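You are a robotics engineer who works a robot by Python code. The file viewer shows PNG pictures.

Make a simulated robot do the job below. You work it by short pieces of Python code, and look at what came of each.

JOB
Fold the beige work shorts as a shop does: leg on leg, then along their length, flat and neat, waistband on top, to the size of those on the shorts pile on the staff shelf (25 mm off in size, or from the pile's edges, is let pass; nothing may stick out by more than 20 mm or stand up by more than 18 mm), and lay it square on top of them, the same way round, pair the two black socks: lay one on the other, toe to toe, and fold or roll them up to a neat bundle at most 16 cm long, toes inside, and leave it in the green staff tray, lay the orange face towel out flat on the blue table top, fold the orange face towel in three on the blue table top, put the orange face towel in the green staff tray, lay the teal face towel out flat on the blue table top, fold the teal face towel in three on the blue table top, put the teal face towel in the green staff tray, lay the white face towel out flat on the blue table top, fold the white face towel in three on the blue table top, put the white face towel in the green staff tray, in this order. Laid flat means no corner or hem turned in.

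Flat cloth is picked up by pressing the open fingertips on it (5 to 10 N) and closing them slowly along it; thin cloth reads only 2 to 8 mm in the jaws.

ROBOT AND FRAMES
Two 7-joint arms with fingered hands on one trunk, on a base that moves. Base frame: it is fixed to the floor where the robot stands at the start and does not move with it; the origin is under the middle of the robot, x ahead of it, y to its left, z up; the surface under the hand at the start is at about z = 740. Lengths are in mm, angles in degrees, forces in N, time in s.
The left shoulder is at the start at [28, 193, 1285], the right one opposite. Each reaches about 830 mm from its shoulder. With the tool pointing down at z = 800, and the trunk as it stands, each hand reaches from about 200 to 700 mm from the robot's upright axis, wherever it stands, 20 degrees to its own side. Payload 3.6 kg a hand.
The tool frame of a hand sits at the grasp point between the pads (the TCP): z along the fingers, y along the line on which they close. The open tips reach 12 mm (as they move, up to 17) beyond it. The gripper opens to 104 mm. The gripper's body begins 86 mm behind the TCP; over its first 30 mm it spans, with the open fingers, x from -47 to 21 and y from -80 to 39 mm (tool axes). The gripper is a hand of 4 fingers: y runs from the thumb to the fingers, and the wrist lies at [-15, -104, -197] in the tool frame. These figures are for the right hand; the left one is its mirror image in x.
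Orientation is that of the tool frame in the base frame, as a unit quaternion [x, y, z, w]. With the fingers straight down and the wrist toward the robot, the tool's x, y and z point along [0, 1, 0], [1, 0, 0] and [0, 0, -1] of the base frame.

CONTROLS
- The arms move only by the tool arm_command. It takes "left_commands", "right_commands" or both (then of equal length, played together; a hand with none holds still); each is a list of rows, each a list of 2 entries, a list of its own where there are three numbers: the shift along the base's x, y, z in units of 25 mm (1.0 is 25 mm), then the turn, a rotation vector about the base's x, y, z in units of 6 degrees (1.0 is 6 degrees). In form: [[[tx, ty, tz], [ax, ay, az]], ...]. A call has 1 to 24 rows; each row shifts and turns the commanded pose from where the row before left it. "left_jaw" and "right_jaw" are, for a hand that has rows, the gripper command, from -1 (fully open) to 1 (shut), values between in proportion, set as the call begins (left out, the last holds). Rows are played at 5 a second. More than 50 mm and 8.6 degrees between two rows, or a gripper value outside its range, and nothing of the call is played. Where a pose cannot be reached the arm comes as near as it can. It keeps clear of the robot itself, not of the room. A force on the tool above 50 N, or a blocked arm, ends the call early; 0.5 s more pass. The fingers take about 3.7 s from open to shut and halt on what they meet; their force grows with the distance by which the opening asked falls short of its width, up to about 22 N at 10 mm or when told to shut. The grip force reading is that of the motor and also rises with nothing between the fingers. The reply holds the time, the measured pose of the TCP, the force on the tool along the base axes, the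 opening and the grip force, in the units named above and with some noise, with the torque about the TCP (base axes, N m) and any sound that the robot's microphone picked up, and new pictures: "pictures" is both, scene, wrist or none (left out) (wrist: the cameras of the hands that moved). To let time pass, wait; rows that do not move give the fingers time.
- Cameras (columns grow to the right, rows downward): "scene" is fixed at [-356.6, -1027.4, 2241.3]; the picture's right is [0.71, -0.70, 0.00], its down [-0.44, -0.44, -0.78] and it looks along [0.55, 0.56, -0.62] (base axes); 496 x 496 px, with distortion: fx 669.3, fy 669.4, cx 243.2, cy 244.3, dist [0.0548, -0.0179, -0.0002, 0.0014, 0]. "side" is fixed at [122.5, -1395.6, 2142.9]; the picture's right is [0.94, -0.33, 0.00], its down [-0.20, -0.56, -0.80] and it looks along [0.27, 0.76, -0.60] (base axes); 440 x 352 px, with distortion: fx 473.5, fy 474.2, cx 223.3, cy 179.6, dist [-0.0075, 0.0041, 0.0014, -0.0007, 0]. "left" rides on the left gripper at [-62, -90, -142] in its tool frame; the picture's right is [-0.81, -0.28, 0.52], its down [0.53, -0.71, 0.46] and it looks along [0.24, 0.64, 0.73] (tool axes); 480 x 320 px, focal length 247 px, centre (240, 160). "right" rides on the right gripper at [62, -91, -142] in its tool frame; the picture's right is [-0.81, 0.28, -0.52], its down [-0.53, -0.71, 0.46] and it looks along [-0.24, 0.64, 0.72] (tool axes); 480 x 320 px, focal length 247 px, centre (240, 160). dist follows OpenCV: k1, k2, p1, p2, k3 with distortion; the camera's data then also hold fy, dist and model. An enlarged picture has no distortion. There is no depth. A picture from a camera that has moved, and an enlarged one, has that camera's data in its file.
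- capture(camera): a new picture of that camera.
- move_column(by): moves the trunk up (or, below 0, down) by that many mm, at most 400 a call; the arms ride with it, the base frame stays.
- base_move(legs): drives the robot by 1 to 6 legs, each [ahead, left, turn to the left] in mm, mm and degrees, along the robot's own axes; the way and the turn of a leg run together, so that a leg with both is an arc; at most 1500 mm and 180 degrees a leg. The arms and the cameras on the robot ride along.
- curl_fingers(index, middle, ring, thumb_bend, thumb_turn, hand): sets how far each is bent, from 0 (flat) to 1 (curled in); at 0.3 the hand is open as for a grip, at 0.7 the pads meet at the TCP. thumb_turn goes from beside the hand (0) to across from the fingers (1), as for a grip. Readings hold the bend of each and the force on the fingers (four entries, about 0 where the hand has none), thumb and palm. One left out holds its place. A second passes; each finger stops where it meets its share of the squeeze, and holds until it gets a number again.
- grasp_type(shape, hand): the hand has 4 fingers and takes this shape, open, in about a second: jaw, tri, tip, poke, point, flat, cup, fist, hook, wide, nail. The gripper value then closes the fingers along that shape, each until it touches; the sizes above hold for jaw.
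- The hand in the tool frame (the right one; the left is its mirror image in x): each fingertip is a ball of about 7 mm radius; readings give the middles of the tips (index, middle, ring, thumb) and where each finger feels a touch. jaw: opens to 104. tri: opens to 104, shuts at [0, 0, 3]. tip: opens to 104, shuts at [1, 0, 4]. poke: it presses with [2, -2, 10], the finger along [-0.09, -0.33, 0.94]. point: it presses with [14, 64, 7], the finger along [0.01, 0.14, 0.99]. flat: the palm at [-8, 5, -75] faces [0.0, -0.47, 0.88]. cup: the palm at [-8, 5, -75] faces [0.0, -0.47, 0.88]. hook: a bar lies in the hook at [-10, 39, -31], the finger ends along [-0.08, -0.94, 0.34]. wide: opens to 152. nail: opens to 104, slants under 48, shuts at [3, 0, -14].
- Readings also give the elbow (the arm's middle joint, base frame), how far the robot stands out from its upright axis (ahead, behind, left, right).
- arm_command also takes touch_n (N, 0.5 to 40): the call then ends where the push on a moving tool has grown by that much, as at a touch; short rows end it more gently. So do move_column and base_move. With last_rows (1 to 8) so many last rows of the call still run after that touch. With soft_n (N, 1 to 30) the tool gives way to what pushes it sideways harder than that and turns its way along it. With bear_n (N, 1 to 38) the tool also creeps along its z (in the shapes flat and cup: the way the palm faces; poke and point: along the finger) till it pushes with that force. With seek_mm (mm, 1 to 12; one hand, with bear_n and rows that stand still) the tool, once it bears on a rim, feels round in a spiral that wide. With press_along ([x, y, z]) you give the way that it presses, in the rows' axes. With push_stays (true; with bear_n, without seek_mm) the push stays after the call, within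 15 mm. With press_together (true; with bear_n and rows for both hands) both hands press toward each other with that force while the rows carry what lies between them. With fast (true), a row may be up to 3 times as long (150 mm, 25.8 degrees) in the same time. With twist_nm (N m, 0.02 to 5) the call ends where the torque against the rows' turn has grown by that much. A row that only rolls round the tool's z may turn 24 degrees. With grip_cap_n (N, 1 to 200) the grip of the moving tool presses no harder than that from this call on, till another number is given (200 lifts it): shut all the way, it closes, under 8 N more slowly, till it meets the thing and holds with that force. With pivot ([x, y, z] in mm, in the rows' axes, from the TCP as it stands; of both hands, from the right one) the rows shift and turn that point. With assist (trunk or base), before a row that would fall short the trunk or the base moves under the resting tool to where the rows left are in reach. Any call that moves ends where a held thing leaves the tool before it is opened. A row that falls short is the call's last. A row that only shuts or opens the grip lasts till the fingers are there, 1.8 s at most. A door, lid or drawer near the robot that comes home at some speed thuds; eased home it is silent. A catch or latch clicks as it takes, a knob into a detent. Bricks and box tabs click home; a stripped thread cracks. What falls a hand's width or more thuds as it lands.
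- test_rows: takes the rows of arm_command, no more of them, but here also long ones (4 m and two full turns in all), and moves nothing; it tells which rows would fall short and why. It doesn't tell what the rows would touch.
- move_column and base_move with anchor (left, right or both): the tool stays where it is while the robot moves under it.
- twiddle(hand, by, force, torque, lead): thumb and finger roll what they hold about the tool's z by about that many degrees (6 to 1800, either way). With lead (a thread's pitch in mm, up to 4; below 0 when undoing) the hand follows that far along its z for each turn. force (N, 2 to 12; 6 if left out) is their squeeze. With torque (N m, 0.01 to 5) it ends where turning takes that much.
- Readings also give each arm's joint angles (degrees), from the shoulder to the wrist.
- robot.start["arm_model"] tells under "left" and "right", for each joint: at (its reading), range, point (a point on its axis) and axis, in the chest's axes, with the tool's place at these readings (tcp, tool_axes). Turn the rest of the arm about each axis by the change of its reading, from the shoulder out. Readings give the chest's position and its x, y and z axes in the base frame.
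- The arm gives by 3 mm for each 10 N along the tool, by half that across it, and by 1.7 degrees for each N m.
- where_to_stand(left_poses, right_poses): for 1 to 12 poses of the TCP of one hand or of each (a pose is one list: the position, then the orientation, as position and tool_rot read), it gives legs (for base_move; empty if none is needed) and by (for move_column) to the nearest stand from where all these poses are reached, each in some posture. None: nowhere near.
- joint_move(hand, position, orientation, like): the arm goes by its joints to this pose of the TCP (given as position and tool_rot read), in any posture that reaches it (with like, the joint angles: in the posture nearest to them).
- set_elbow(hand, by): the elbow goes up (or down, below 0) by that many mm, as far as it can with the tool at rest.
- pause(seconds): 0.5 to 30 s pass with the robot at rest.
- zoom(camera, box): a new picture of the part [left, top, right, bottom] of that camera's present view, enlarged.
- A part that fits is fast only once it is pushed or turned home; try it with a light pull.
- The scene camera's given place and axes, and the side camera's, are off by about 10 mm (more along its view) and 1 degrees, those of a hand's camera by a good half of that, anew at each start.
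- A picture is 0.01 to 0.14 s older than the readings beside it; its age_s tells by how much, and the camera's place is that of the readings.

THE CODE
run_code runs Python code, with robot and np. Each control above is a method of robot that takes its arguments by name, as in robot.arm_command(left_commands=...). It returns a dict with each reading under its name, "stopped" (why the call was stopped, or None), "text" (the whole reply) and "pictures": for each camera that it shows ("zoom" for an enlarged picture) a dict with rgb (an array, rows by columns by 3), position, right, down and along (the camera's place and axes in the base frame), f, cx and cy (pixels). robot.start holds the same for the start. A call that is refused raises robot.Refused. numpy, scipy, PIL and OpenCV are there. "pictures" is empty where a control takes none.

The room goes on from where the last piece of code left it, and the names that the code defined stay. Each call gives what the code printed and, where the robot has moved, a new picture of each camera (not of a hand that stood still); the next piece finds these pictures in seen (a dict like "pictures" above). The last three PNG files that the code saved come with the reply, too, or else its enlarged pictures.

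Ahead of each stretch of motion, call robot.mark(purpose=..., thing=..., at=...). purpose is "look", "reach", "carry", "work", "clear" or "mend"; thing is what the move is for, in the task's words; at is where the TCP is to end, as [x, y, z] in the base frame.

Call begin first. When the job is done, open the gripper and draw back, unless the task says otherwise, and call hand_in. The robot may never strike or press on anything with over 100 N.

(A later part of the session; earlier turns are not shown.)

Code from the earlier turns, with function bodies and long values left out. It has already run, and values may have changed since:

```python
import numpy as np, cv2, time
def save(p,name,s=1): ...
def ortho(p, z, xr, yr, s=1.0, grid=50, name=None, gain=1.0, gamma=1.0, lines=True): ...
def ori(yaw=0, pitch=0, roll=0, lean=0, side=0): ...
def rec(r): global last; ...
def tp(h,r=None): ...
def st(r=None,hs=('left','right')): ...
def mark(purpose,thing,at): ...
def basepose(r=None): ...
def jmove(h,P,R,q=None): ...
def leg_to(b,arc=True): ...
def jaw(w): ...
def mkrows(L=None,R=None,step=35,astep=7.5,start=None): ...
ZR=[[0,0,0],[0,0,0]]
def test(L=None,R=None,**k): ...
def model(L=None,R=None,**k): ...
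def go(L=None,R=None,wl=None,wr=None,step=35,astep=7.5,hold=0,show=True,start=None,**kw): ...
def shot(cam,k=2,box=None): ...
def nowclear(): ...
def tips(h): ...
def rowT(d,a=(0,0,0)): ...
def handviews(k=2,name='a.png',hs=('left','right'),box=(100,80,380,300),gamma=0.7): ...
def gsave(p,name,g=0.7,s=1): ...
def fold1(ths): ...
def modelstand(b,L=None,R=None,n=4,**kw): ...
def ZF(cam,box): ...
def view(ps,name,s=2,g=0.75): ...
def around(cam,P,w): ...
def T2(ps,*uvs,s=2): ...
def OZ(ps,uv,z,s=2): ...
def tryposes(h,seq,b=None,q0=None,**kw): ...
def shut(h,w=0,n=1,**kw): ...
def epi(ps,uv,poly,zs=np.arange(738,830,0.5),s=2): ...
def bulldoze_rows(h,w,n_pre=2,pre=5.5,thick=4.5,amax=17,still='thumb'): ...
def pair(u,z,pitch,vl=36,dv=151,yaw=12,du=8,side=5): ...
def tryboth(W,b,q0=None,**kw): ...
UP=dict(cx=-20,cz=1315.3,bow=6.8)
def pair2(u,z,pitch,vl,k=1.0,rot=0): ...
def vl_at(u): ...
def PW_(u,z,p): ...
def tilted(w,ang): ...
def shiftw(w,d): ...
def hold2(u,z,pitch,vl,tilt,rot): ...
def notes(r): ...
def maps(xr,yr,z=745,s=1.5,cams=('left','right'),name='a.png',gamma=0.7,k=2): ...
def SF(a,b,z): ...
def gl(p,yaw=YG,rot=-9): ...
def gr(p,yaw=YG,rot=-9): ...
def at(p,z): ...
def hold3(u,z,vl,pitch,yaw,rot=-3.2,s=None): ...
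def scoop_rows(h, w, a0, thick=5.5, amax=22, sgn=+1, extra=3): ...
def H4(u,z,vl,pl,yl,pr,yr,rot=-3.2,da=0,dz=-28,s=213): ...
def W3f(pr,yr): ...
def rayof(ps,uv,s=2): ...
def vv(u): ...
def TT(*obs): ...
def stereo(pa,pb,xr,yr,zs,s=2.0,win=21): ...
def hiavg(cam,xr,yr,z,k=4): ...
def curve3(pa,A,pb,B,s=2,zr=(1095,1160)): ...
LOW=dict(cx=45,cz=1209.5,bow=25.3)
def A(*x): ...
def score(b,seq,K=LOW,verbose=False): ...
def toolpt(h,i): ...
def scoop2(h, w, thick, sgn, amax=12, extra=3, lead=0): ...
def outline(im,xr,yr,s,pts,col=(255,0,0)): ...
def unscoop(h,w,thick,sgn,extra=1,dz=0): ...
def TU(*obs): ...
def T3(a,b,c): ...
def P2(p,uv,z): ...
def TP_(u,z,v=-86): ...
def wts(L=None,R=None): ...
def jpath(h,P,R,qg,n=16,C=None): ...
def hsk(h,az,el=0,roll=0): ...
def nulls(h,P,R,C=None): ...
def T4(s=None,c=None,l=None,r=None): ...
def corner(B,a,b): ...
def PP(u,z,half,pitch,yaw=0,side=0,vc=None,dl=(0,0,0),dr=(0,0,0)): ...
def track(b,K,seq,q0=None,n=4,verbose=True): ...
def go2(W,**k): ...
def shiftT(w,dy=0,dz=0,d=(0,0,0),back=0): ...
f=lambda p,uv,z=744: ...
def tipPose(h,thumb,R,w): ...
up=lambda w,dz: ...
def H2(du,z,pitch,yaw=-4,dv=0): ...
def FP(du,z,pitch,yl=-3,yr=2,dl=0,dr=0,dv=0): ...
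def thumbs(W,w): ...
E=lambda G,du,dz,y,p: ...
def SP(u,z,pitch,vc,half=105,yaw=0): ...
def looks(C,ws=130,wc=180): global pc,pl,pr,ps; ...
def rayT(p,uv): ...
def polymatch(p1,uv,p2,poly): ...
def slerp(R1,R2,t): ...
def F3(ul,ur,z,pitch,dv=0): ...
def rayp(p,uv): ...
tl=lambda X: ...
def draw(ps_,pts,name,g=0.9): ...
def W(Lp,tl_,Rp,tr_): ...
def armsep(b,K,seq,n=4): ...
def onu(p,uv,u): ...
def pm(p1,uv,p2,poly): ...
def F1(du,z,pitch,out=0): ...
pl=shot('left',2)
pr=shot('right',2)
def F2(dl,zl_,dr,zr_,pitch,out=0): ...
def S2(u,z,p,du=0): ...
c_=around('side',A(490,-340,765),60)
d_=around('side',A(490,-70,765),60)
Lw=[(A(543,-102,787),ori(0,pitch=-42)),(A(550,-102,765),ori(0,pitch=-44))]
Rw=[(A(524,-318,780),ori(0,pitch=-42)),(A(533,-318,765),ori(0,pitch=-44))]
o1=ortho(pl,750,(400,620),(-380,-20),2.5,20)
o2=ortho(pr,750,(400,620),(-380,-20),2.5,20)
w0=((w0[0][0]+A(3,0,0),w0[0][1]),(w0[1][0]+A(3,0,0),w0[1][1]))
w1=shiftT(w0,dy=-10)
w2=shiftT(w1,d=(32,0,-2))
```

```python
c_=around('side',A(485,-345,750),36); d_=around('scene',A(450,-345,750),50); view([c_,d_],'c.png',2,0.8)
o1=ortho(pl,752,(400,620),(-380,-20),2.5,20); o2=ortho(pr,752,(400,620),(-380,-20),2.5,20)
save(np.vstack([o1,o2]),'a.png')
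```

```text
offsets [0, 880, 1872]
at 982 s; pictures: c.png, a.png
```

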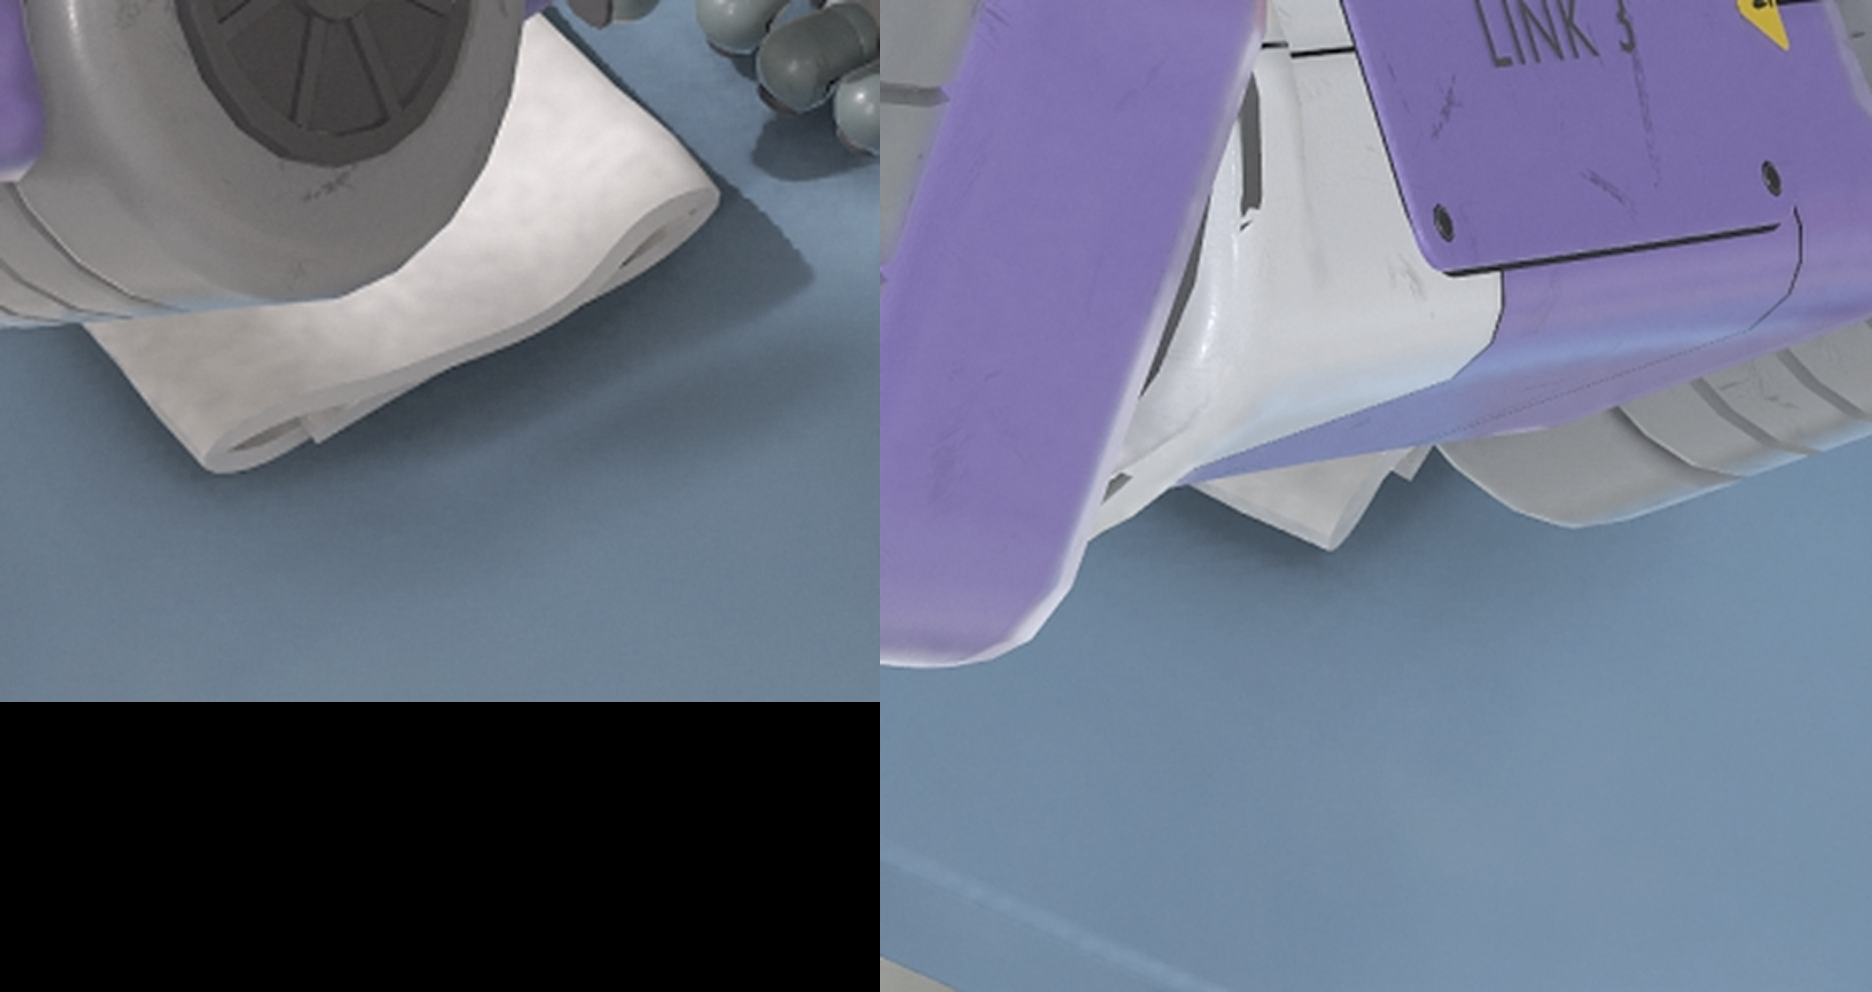

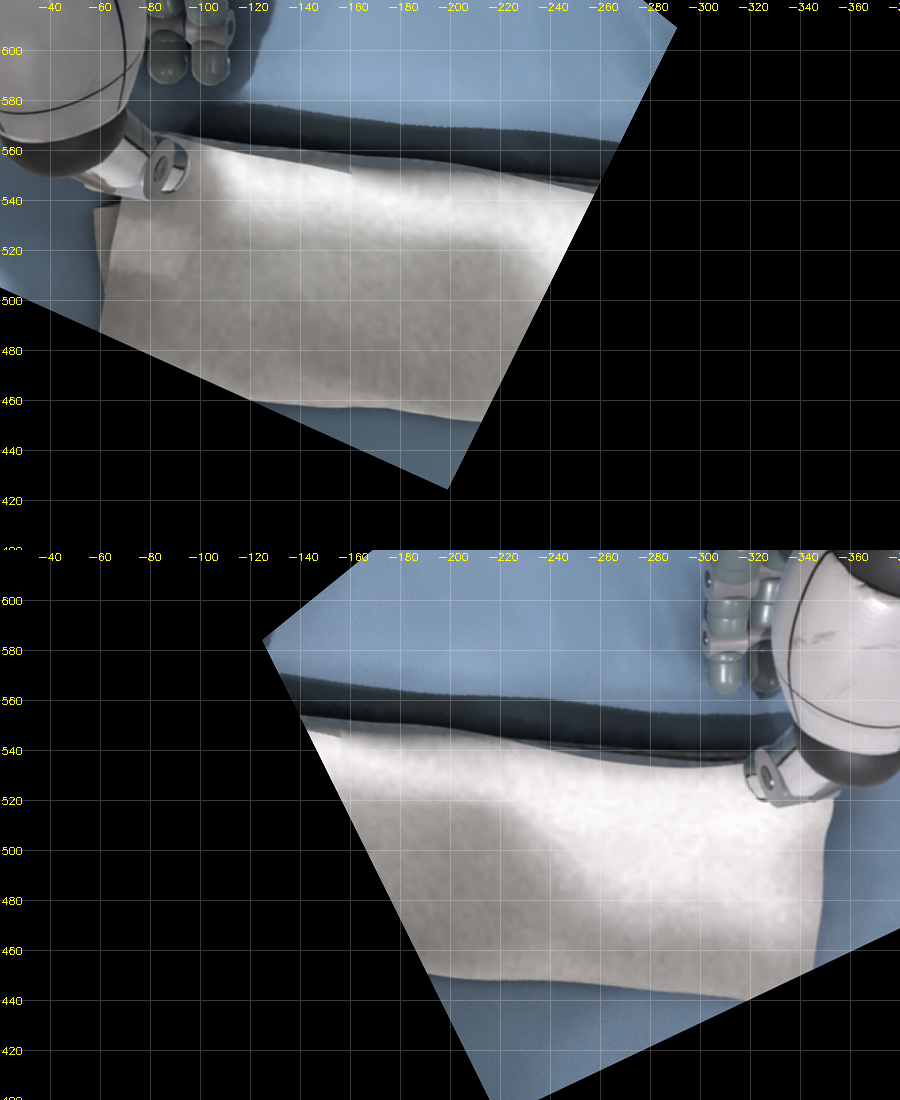

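```python
print(f(c_,(315/2,440/2),743),f(c_,(205/2,462/2),746),f(c_,(719/2,197/2),751))
mark('reach','white face towel',A(470,-200,800))
def SK(u,z,p,vc=-200,half=108,du=8): return ((A(u+du,vc+half,z),ori(0,pitch=p)),(A(u-du,vc-half,z),ori(0,pitch=p)))
go2([SK(580,800,-34,vc=-207),SK(535,815,-10,vc=-203),SK(470,800,13)],wl=40,wr=48,step=22,astep=6.5)
r=rec(robot.pause(seconds=1.5))
looks(A(500,-210,770),130,180)
o1=ortho(pl,750,(400,620),(-380,-20),2.5,20); o2=ortho(pr,750,(400,620),(-380,-20),2.5,20)
save(np.vstack([o1,o2]),'c.png')
```

```text
[ 462.  -340.4  743. ] [ 443.5 -335.8  746. ] [ 542.3 -343.4  751. ]
t 984.6 stopped None | base [  58.2 -202.5] -0.2 chest [ 103.9 -200.9 1209.1] bow 25.3 [-432.0, 104.0]
  left [478.3 -91.9 799.9] y [0.97, 0.0, 0.23] z [0.23, -0.0, -0.97] F [0.6 0.2 0. ] w 40.1 gf 0.0 ff [0.0, 0.1, 0.0, 0.0, 0.0, 0.1] 
     el [171.2 163.1 943. ] q [31.9, 37.3, -48.9, 127.1, -13.7, -73.8, 61.7]
  right [ 461.9 -308.1  800.5] y [0.98, 0.0, 0.22] z [0.22, 0.0, -0.98] F [0.5 0.4 0.4] w 47.7 gf 0.0 ff [0.1, 0.1, 0.0, 0.0, 0.0, 0.0] 
     el [ 149.4 -558.1  935. ] q [26.9, 35.5, -46.0, 129.4, -16.1, -74.2, 58.6]
offsets [0, 880, 1872]
offsets [0, 960, 1920]
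at 986 s; pictures: scene, right, left, side, b.png, a.png, c.png
```

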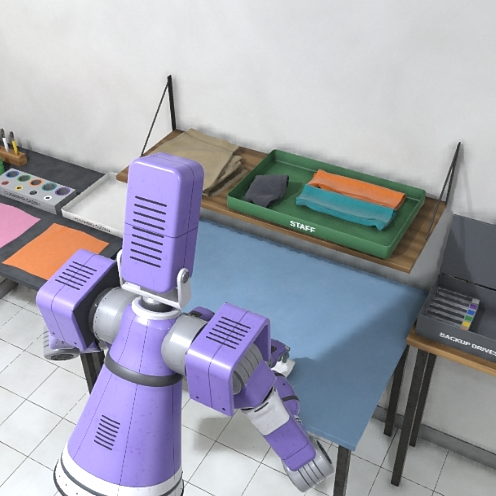

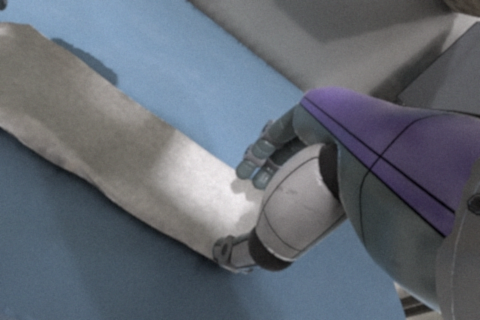

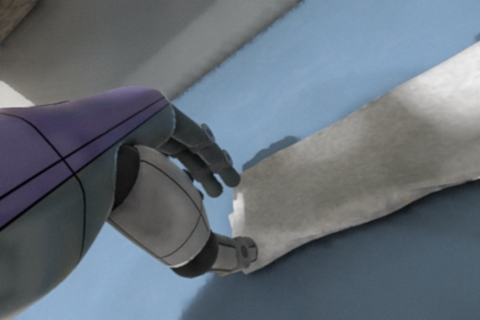

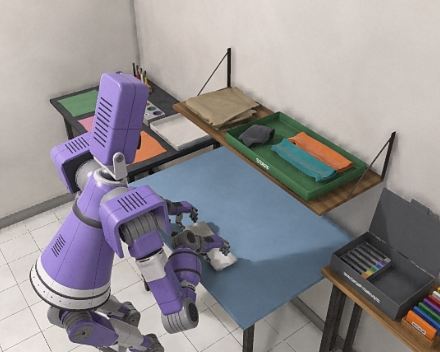

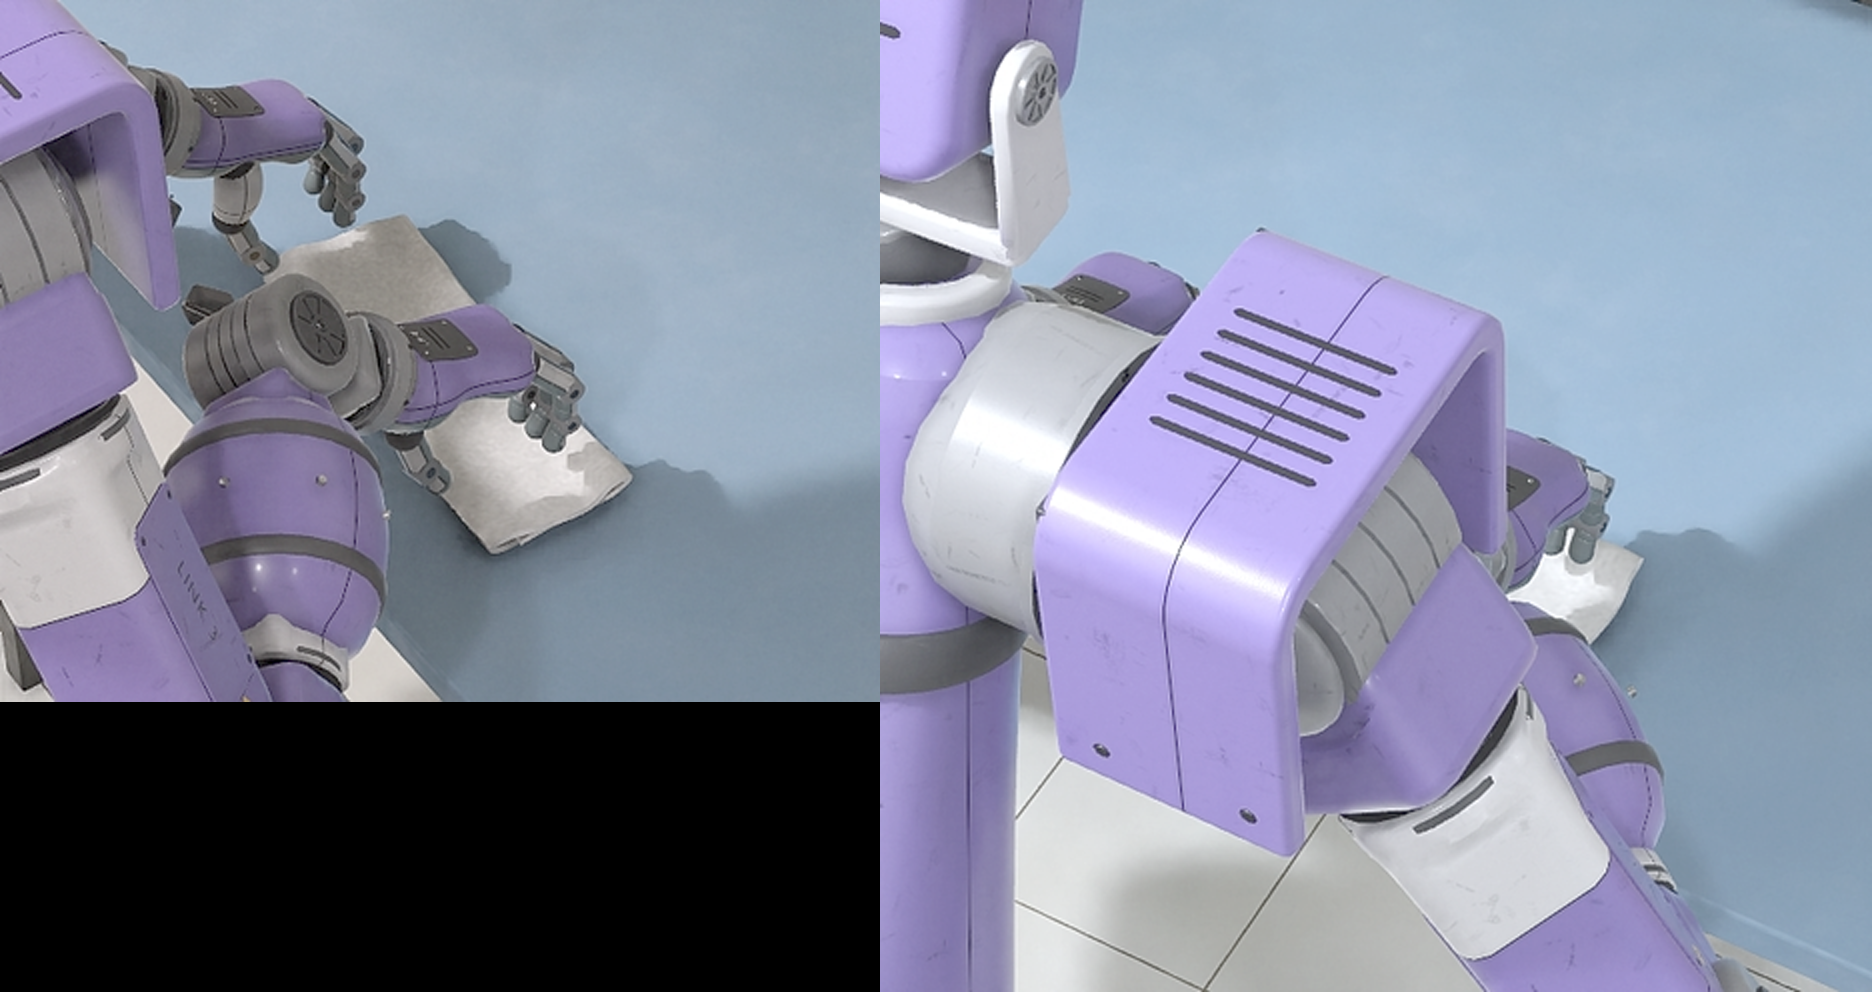

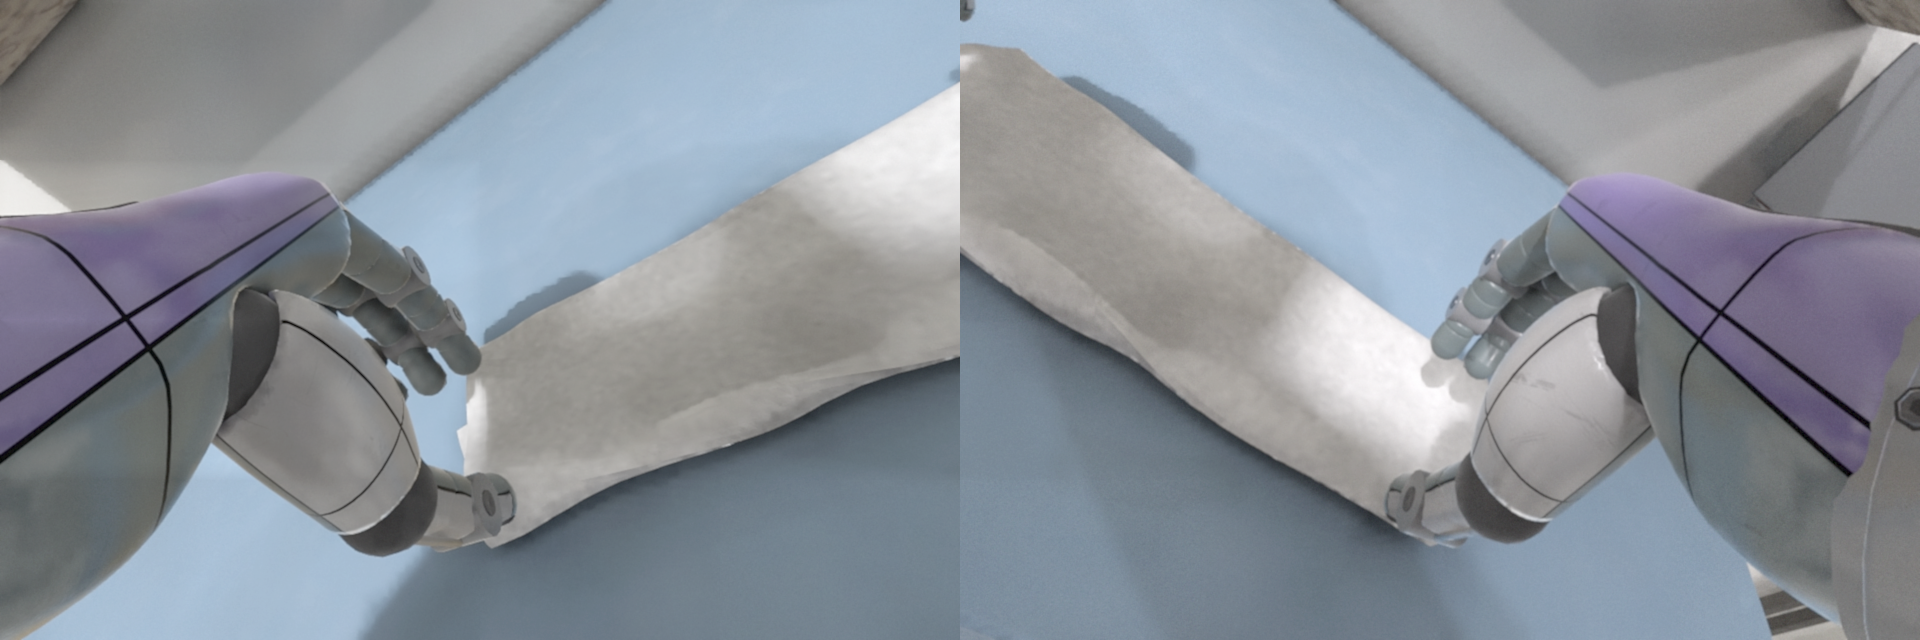

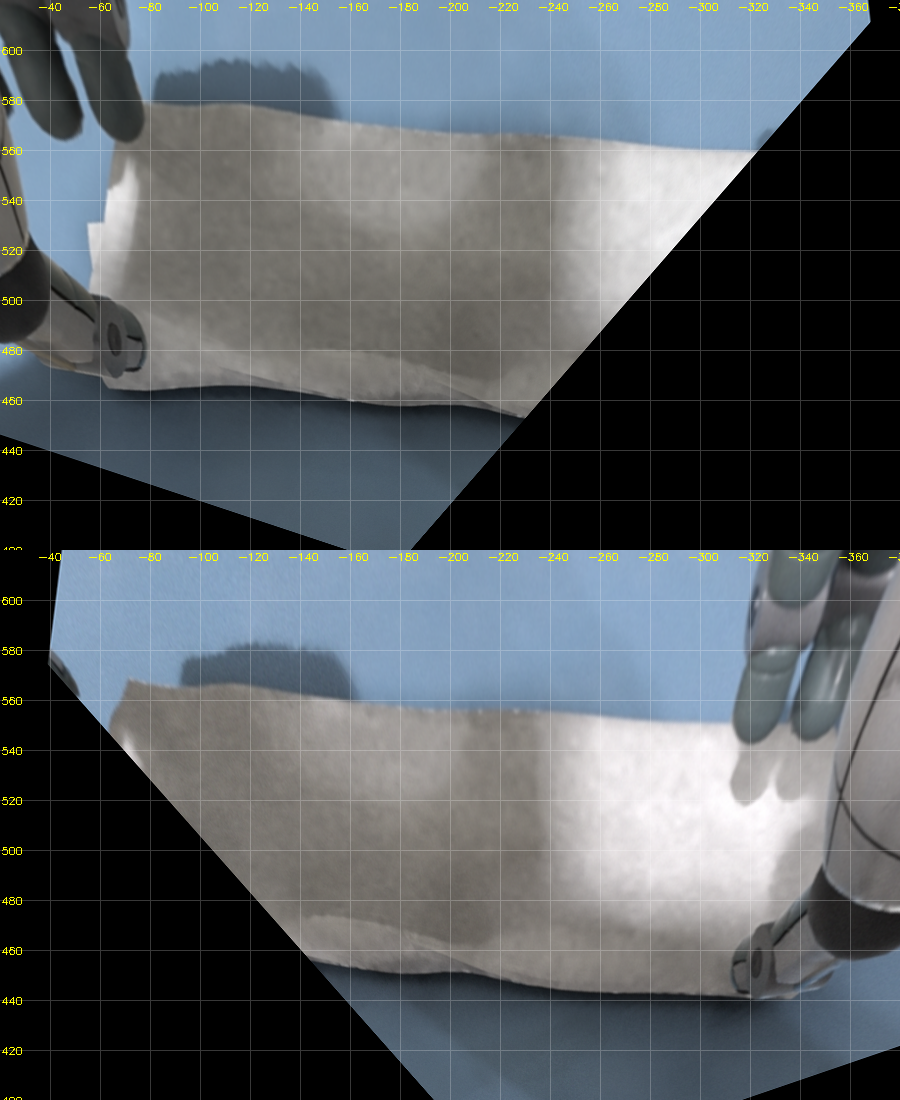

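```python
print(tips('left'),tips('right'))
print([k for k in ('UP','LOW','LO2')], UP, LOW)
```

```text
[[505.8 -97.7 802.2]
 [505.3 -80.1 801.6]
 [504.5 -63.9 805. ]
 [451.8 -92.  791.2]] [[ 493.1 -301.9  803. ]
 [ 493.9 -318.8  803. ]
 [ 492.5 -336.   807.8]
 [ 430.5 -308.   790.3]]
['UP', 'LOW', 'LO2'] {'cx': -20, 'cz': 1315.3, 'bow': 6.8} {'cx': 45, 'cz': 1209.5, 'bow': 25.3}
at 986 s; pictures: none, as the robot has not moved
```

```python
gL=tipPose('left',(450,-92,751),ori(0,pitch=10),35); gR=tipPose('right',(431,-306,751),ori(0,pitch=8.5),44)
mark('reach','white face towel',(gL[0]+gR[0])/2)
go(L=[up(gL,10),gL],R=[up(gR,10),gR],wl=35,wr=44,step=[14,6],show=False)
r=rec(robot.arm_command(left_commands=[ZR]*6,right_commands=[ZR]*6,bear_n=5)); st()
print(np.round(tips('left'),1).tolist(),np.round(tips('right'),1).tolist())
looks(A(480,-210,760),130,180)
```

```text
t 989.0 stopped None | base [  58.2 -202.4] -0.2 chest [ 103.2 -200.9 1209. ] bow 25.3 [-432.0, 104.0]
  left [474.  -92.4 757. ] y [0.98, 0.0, 0.18] z [0.18, 0.0, -0.98] F [0.2 0.  3.4] w 36.3 gf 0.0 ff [0.0, 0.1, 0.0, 0.0, 1.2, 0.0] 
     el [164.7 155.6 936. ] q [30.5, 35.6, -49.6, 120.2, -14.1, -69.3, 62.4]
  right [ 460.2 -305.9  756.2] y [0.99, -0.0, 0.15] z [0.15, 0.0, -0.99] F [-0.1 -0.9  4.7] w 44.6 gf 0.2 ff [0.0, 0.1, 0.1, 0.1, 2.4, 0.0] 
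     el [ 150.7 -550.1  931. ] q [27.3, 34.0, -47.3, 121.8, -14.4, -70.5, 59.6]
[[498.6, -98.5, 757.7], [499.8, -80.8, 757.9], [498.2, -64.3, 761.2], [448.9, -93.1, 749.6]] [[489.9, -299.5, 758.0], [489.8, -316.7, 757.3], [488.5, -333.9, 760.9], [431.2, -305.4, 748.8]]
offsets [0, 880, 1872]
offsets [0, 960, 1920]
at 989 s; pictures: scene, right, left, side, b.png, a.png
```

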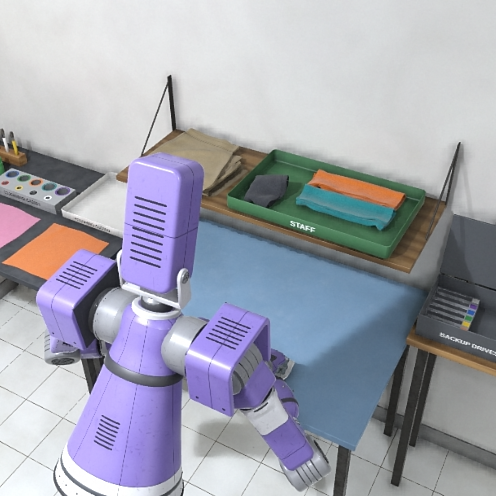

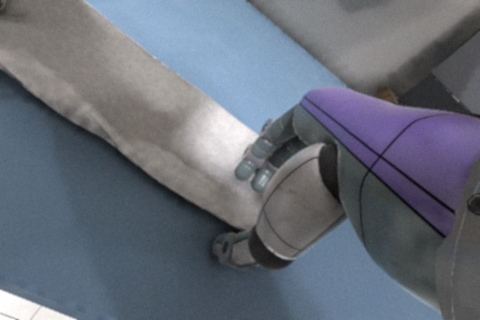

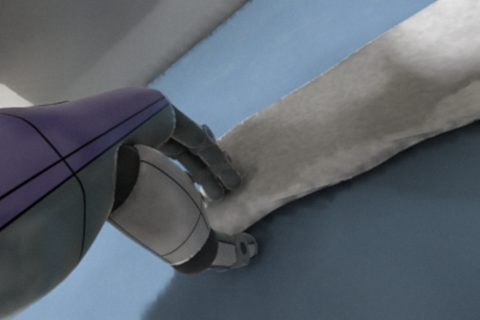

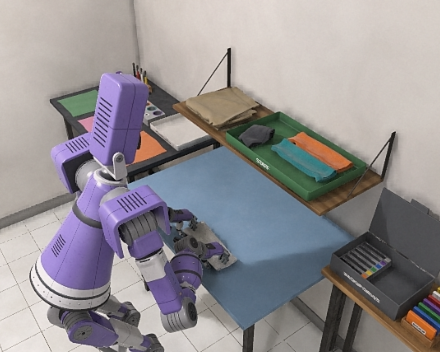

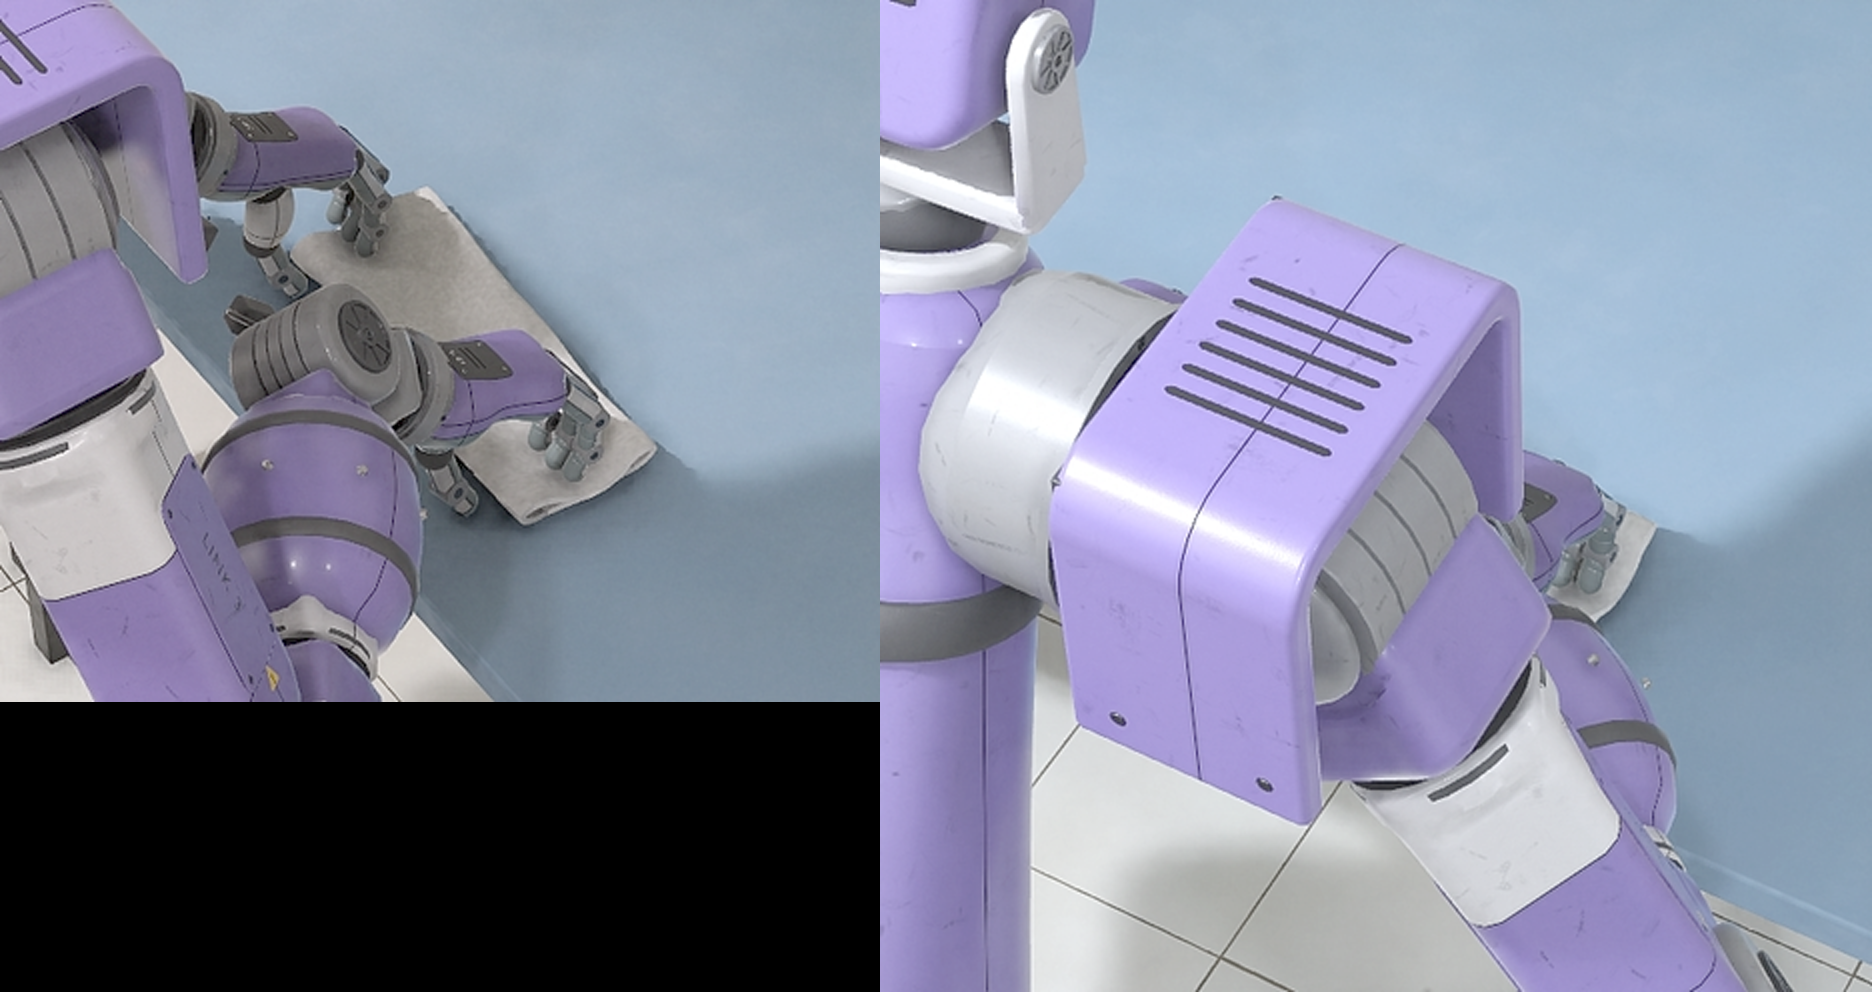

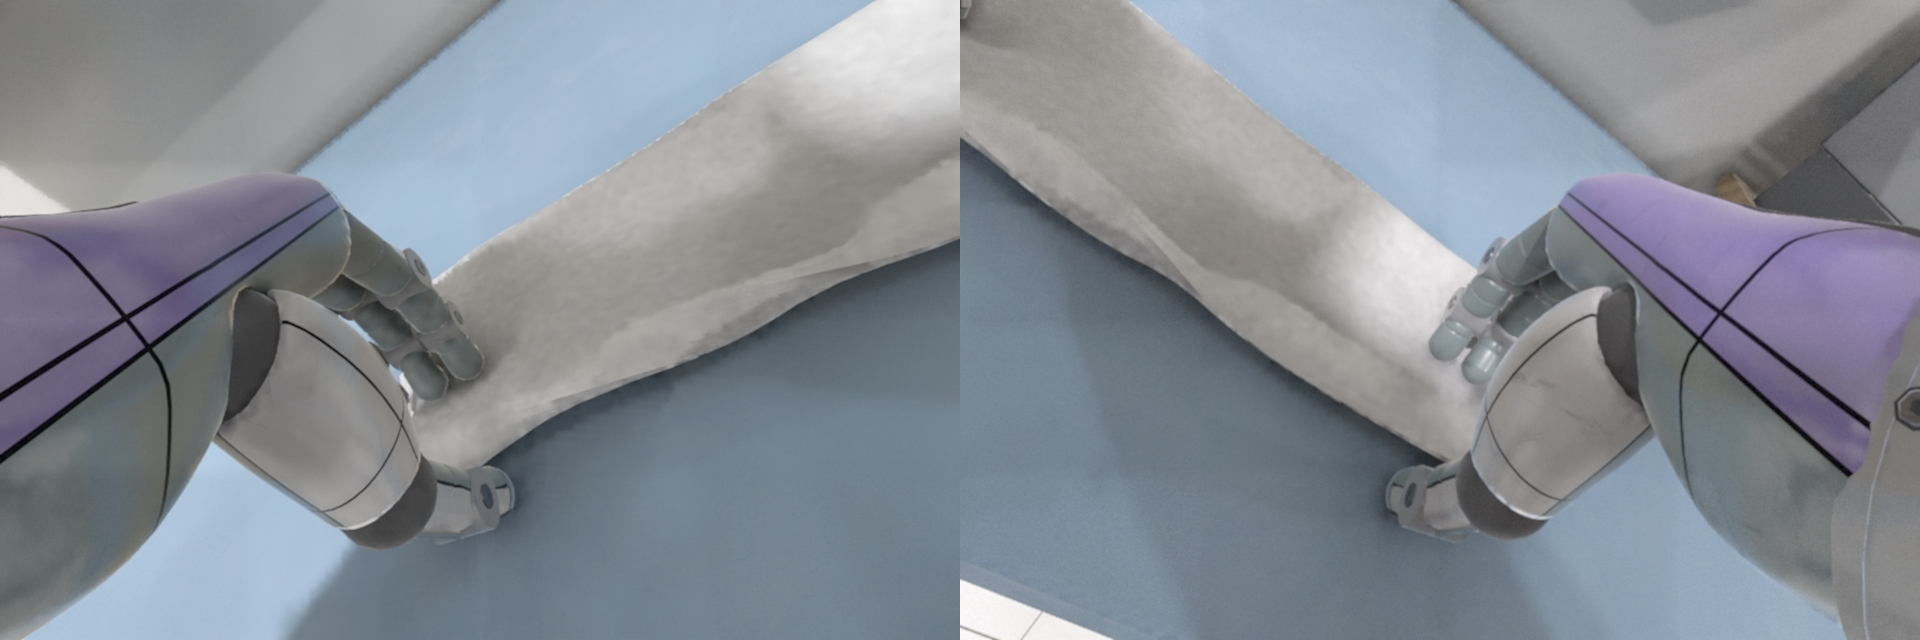

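```python
rl=scoop2('left',36,8,+1,amax=25); rr=scoop2('right',44,8,+1,amax=25)
rl=rl+[ZR]*(len(rr)-len(rl))
r=rec(robot.arm_command(left_commands=rl,right_commands=rr,left_jaw=1,right_jaw=1,bear_n=5.5)); print(notes(r)); st()
print(np.round(tips('left'),1).tolist(),np.round(tips('right'),1).tolist())
looks(A(480,-210,760),130,180)
c_=around('side',A(485,-335,755),45); d_=around('side',A(500,-85,755),45); view([c_,d_],'c.png',2,0.8)
```

```text
[]
t 991.7 stopped None | base [  58.2 -202.4] -0.2 chest [ 102.9 -201.  1209. ] bow 25.3 [-432.0, 104.0]
  left [492.1 -92.4 758.4] y [0.9, -0.0, 0.43] z [0.43, 0.0, -0.9] F [ 0.2 -0.2  5.9] w 0.0 gf 21.8 ff [0.0, 0.0, 0.1, 0.0, 0.1, 0.0] 
     el [137.4 148.3 929. ] q [24.5, 34.1, -49.3, 115.5, -37.1, -57.7, 73.0]
  right [ 480.1 -305.8  758.7] y [0.91, 0.0, 0.42] z [0.42, 0.0, -0.91] F [0.4 0.4 5.3] w 0.0 gf 21.8 ff [0.0, 0.1, 0.1, 0.0, 0.1, 0.0] 
     el [ 120.2 -543.9  926. ] q [20.9, 32.7, -46.9, 117.1, -38.2, -56.7, 70.9]
[[499.3, -97.7, 757.2], [499.1, -80.9, 757.1], [492.3, -64.0, 757.1], [484.2, -92.9, 750.5]] [[485.5, -298.9, 755.3], [487.1, -315.0, 756.2], [481.1, -333.7, 757.3], [470.5, -305.7, 749.4]]
offsets [0, 880, 1872]
offsets [0, 960, 1920]
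offsets [0, 880, 1760]
at 992 s; pictures: scene, right, left, side, b.png, a.png, c.png
```

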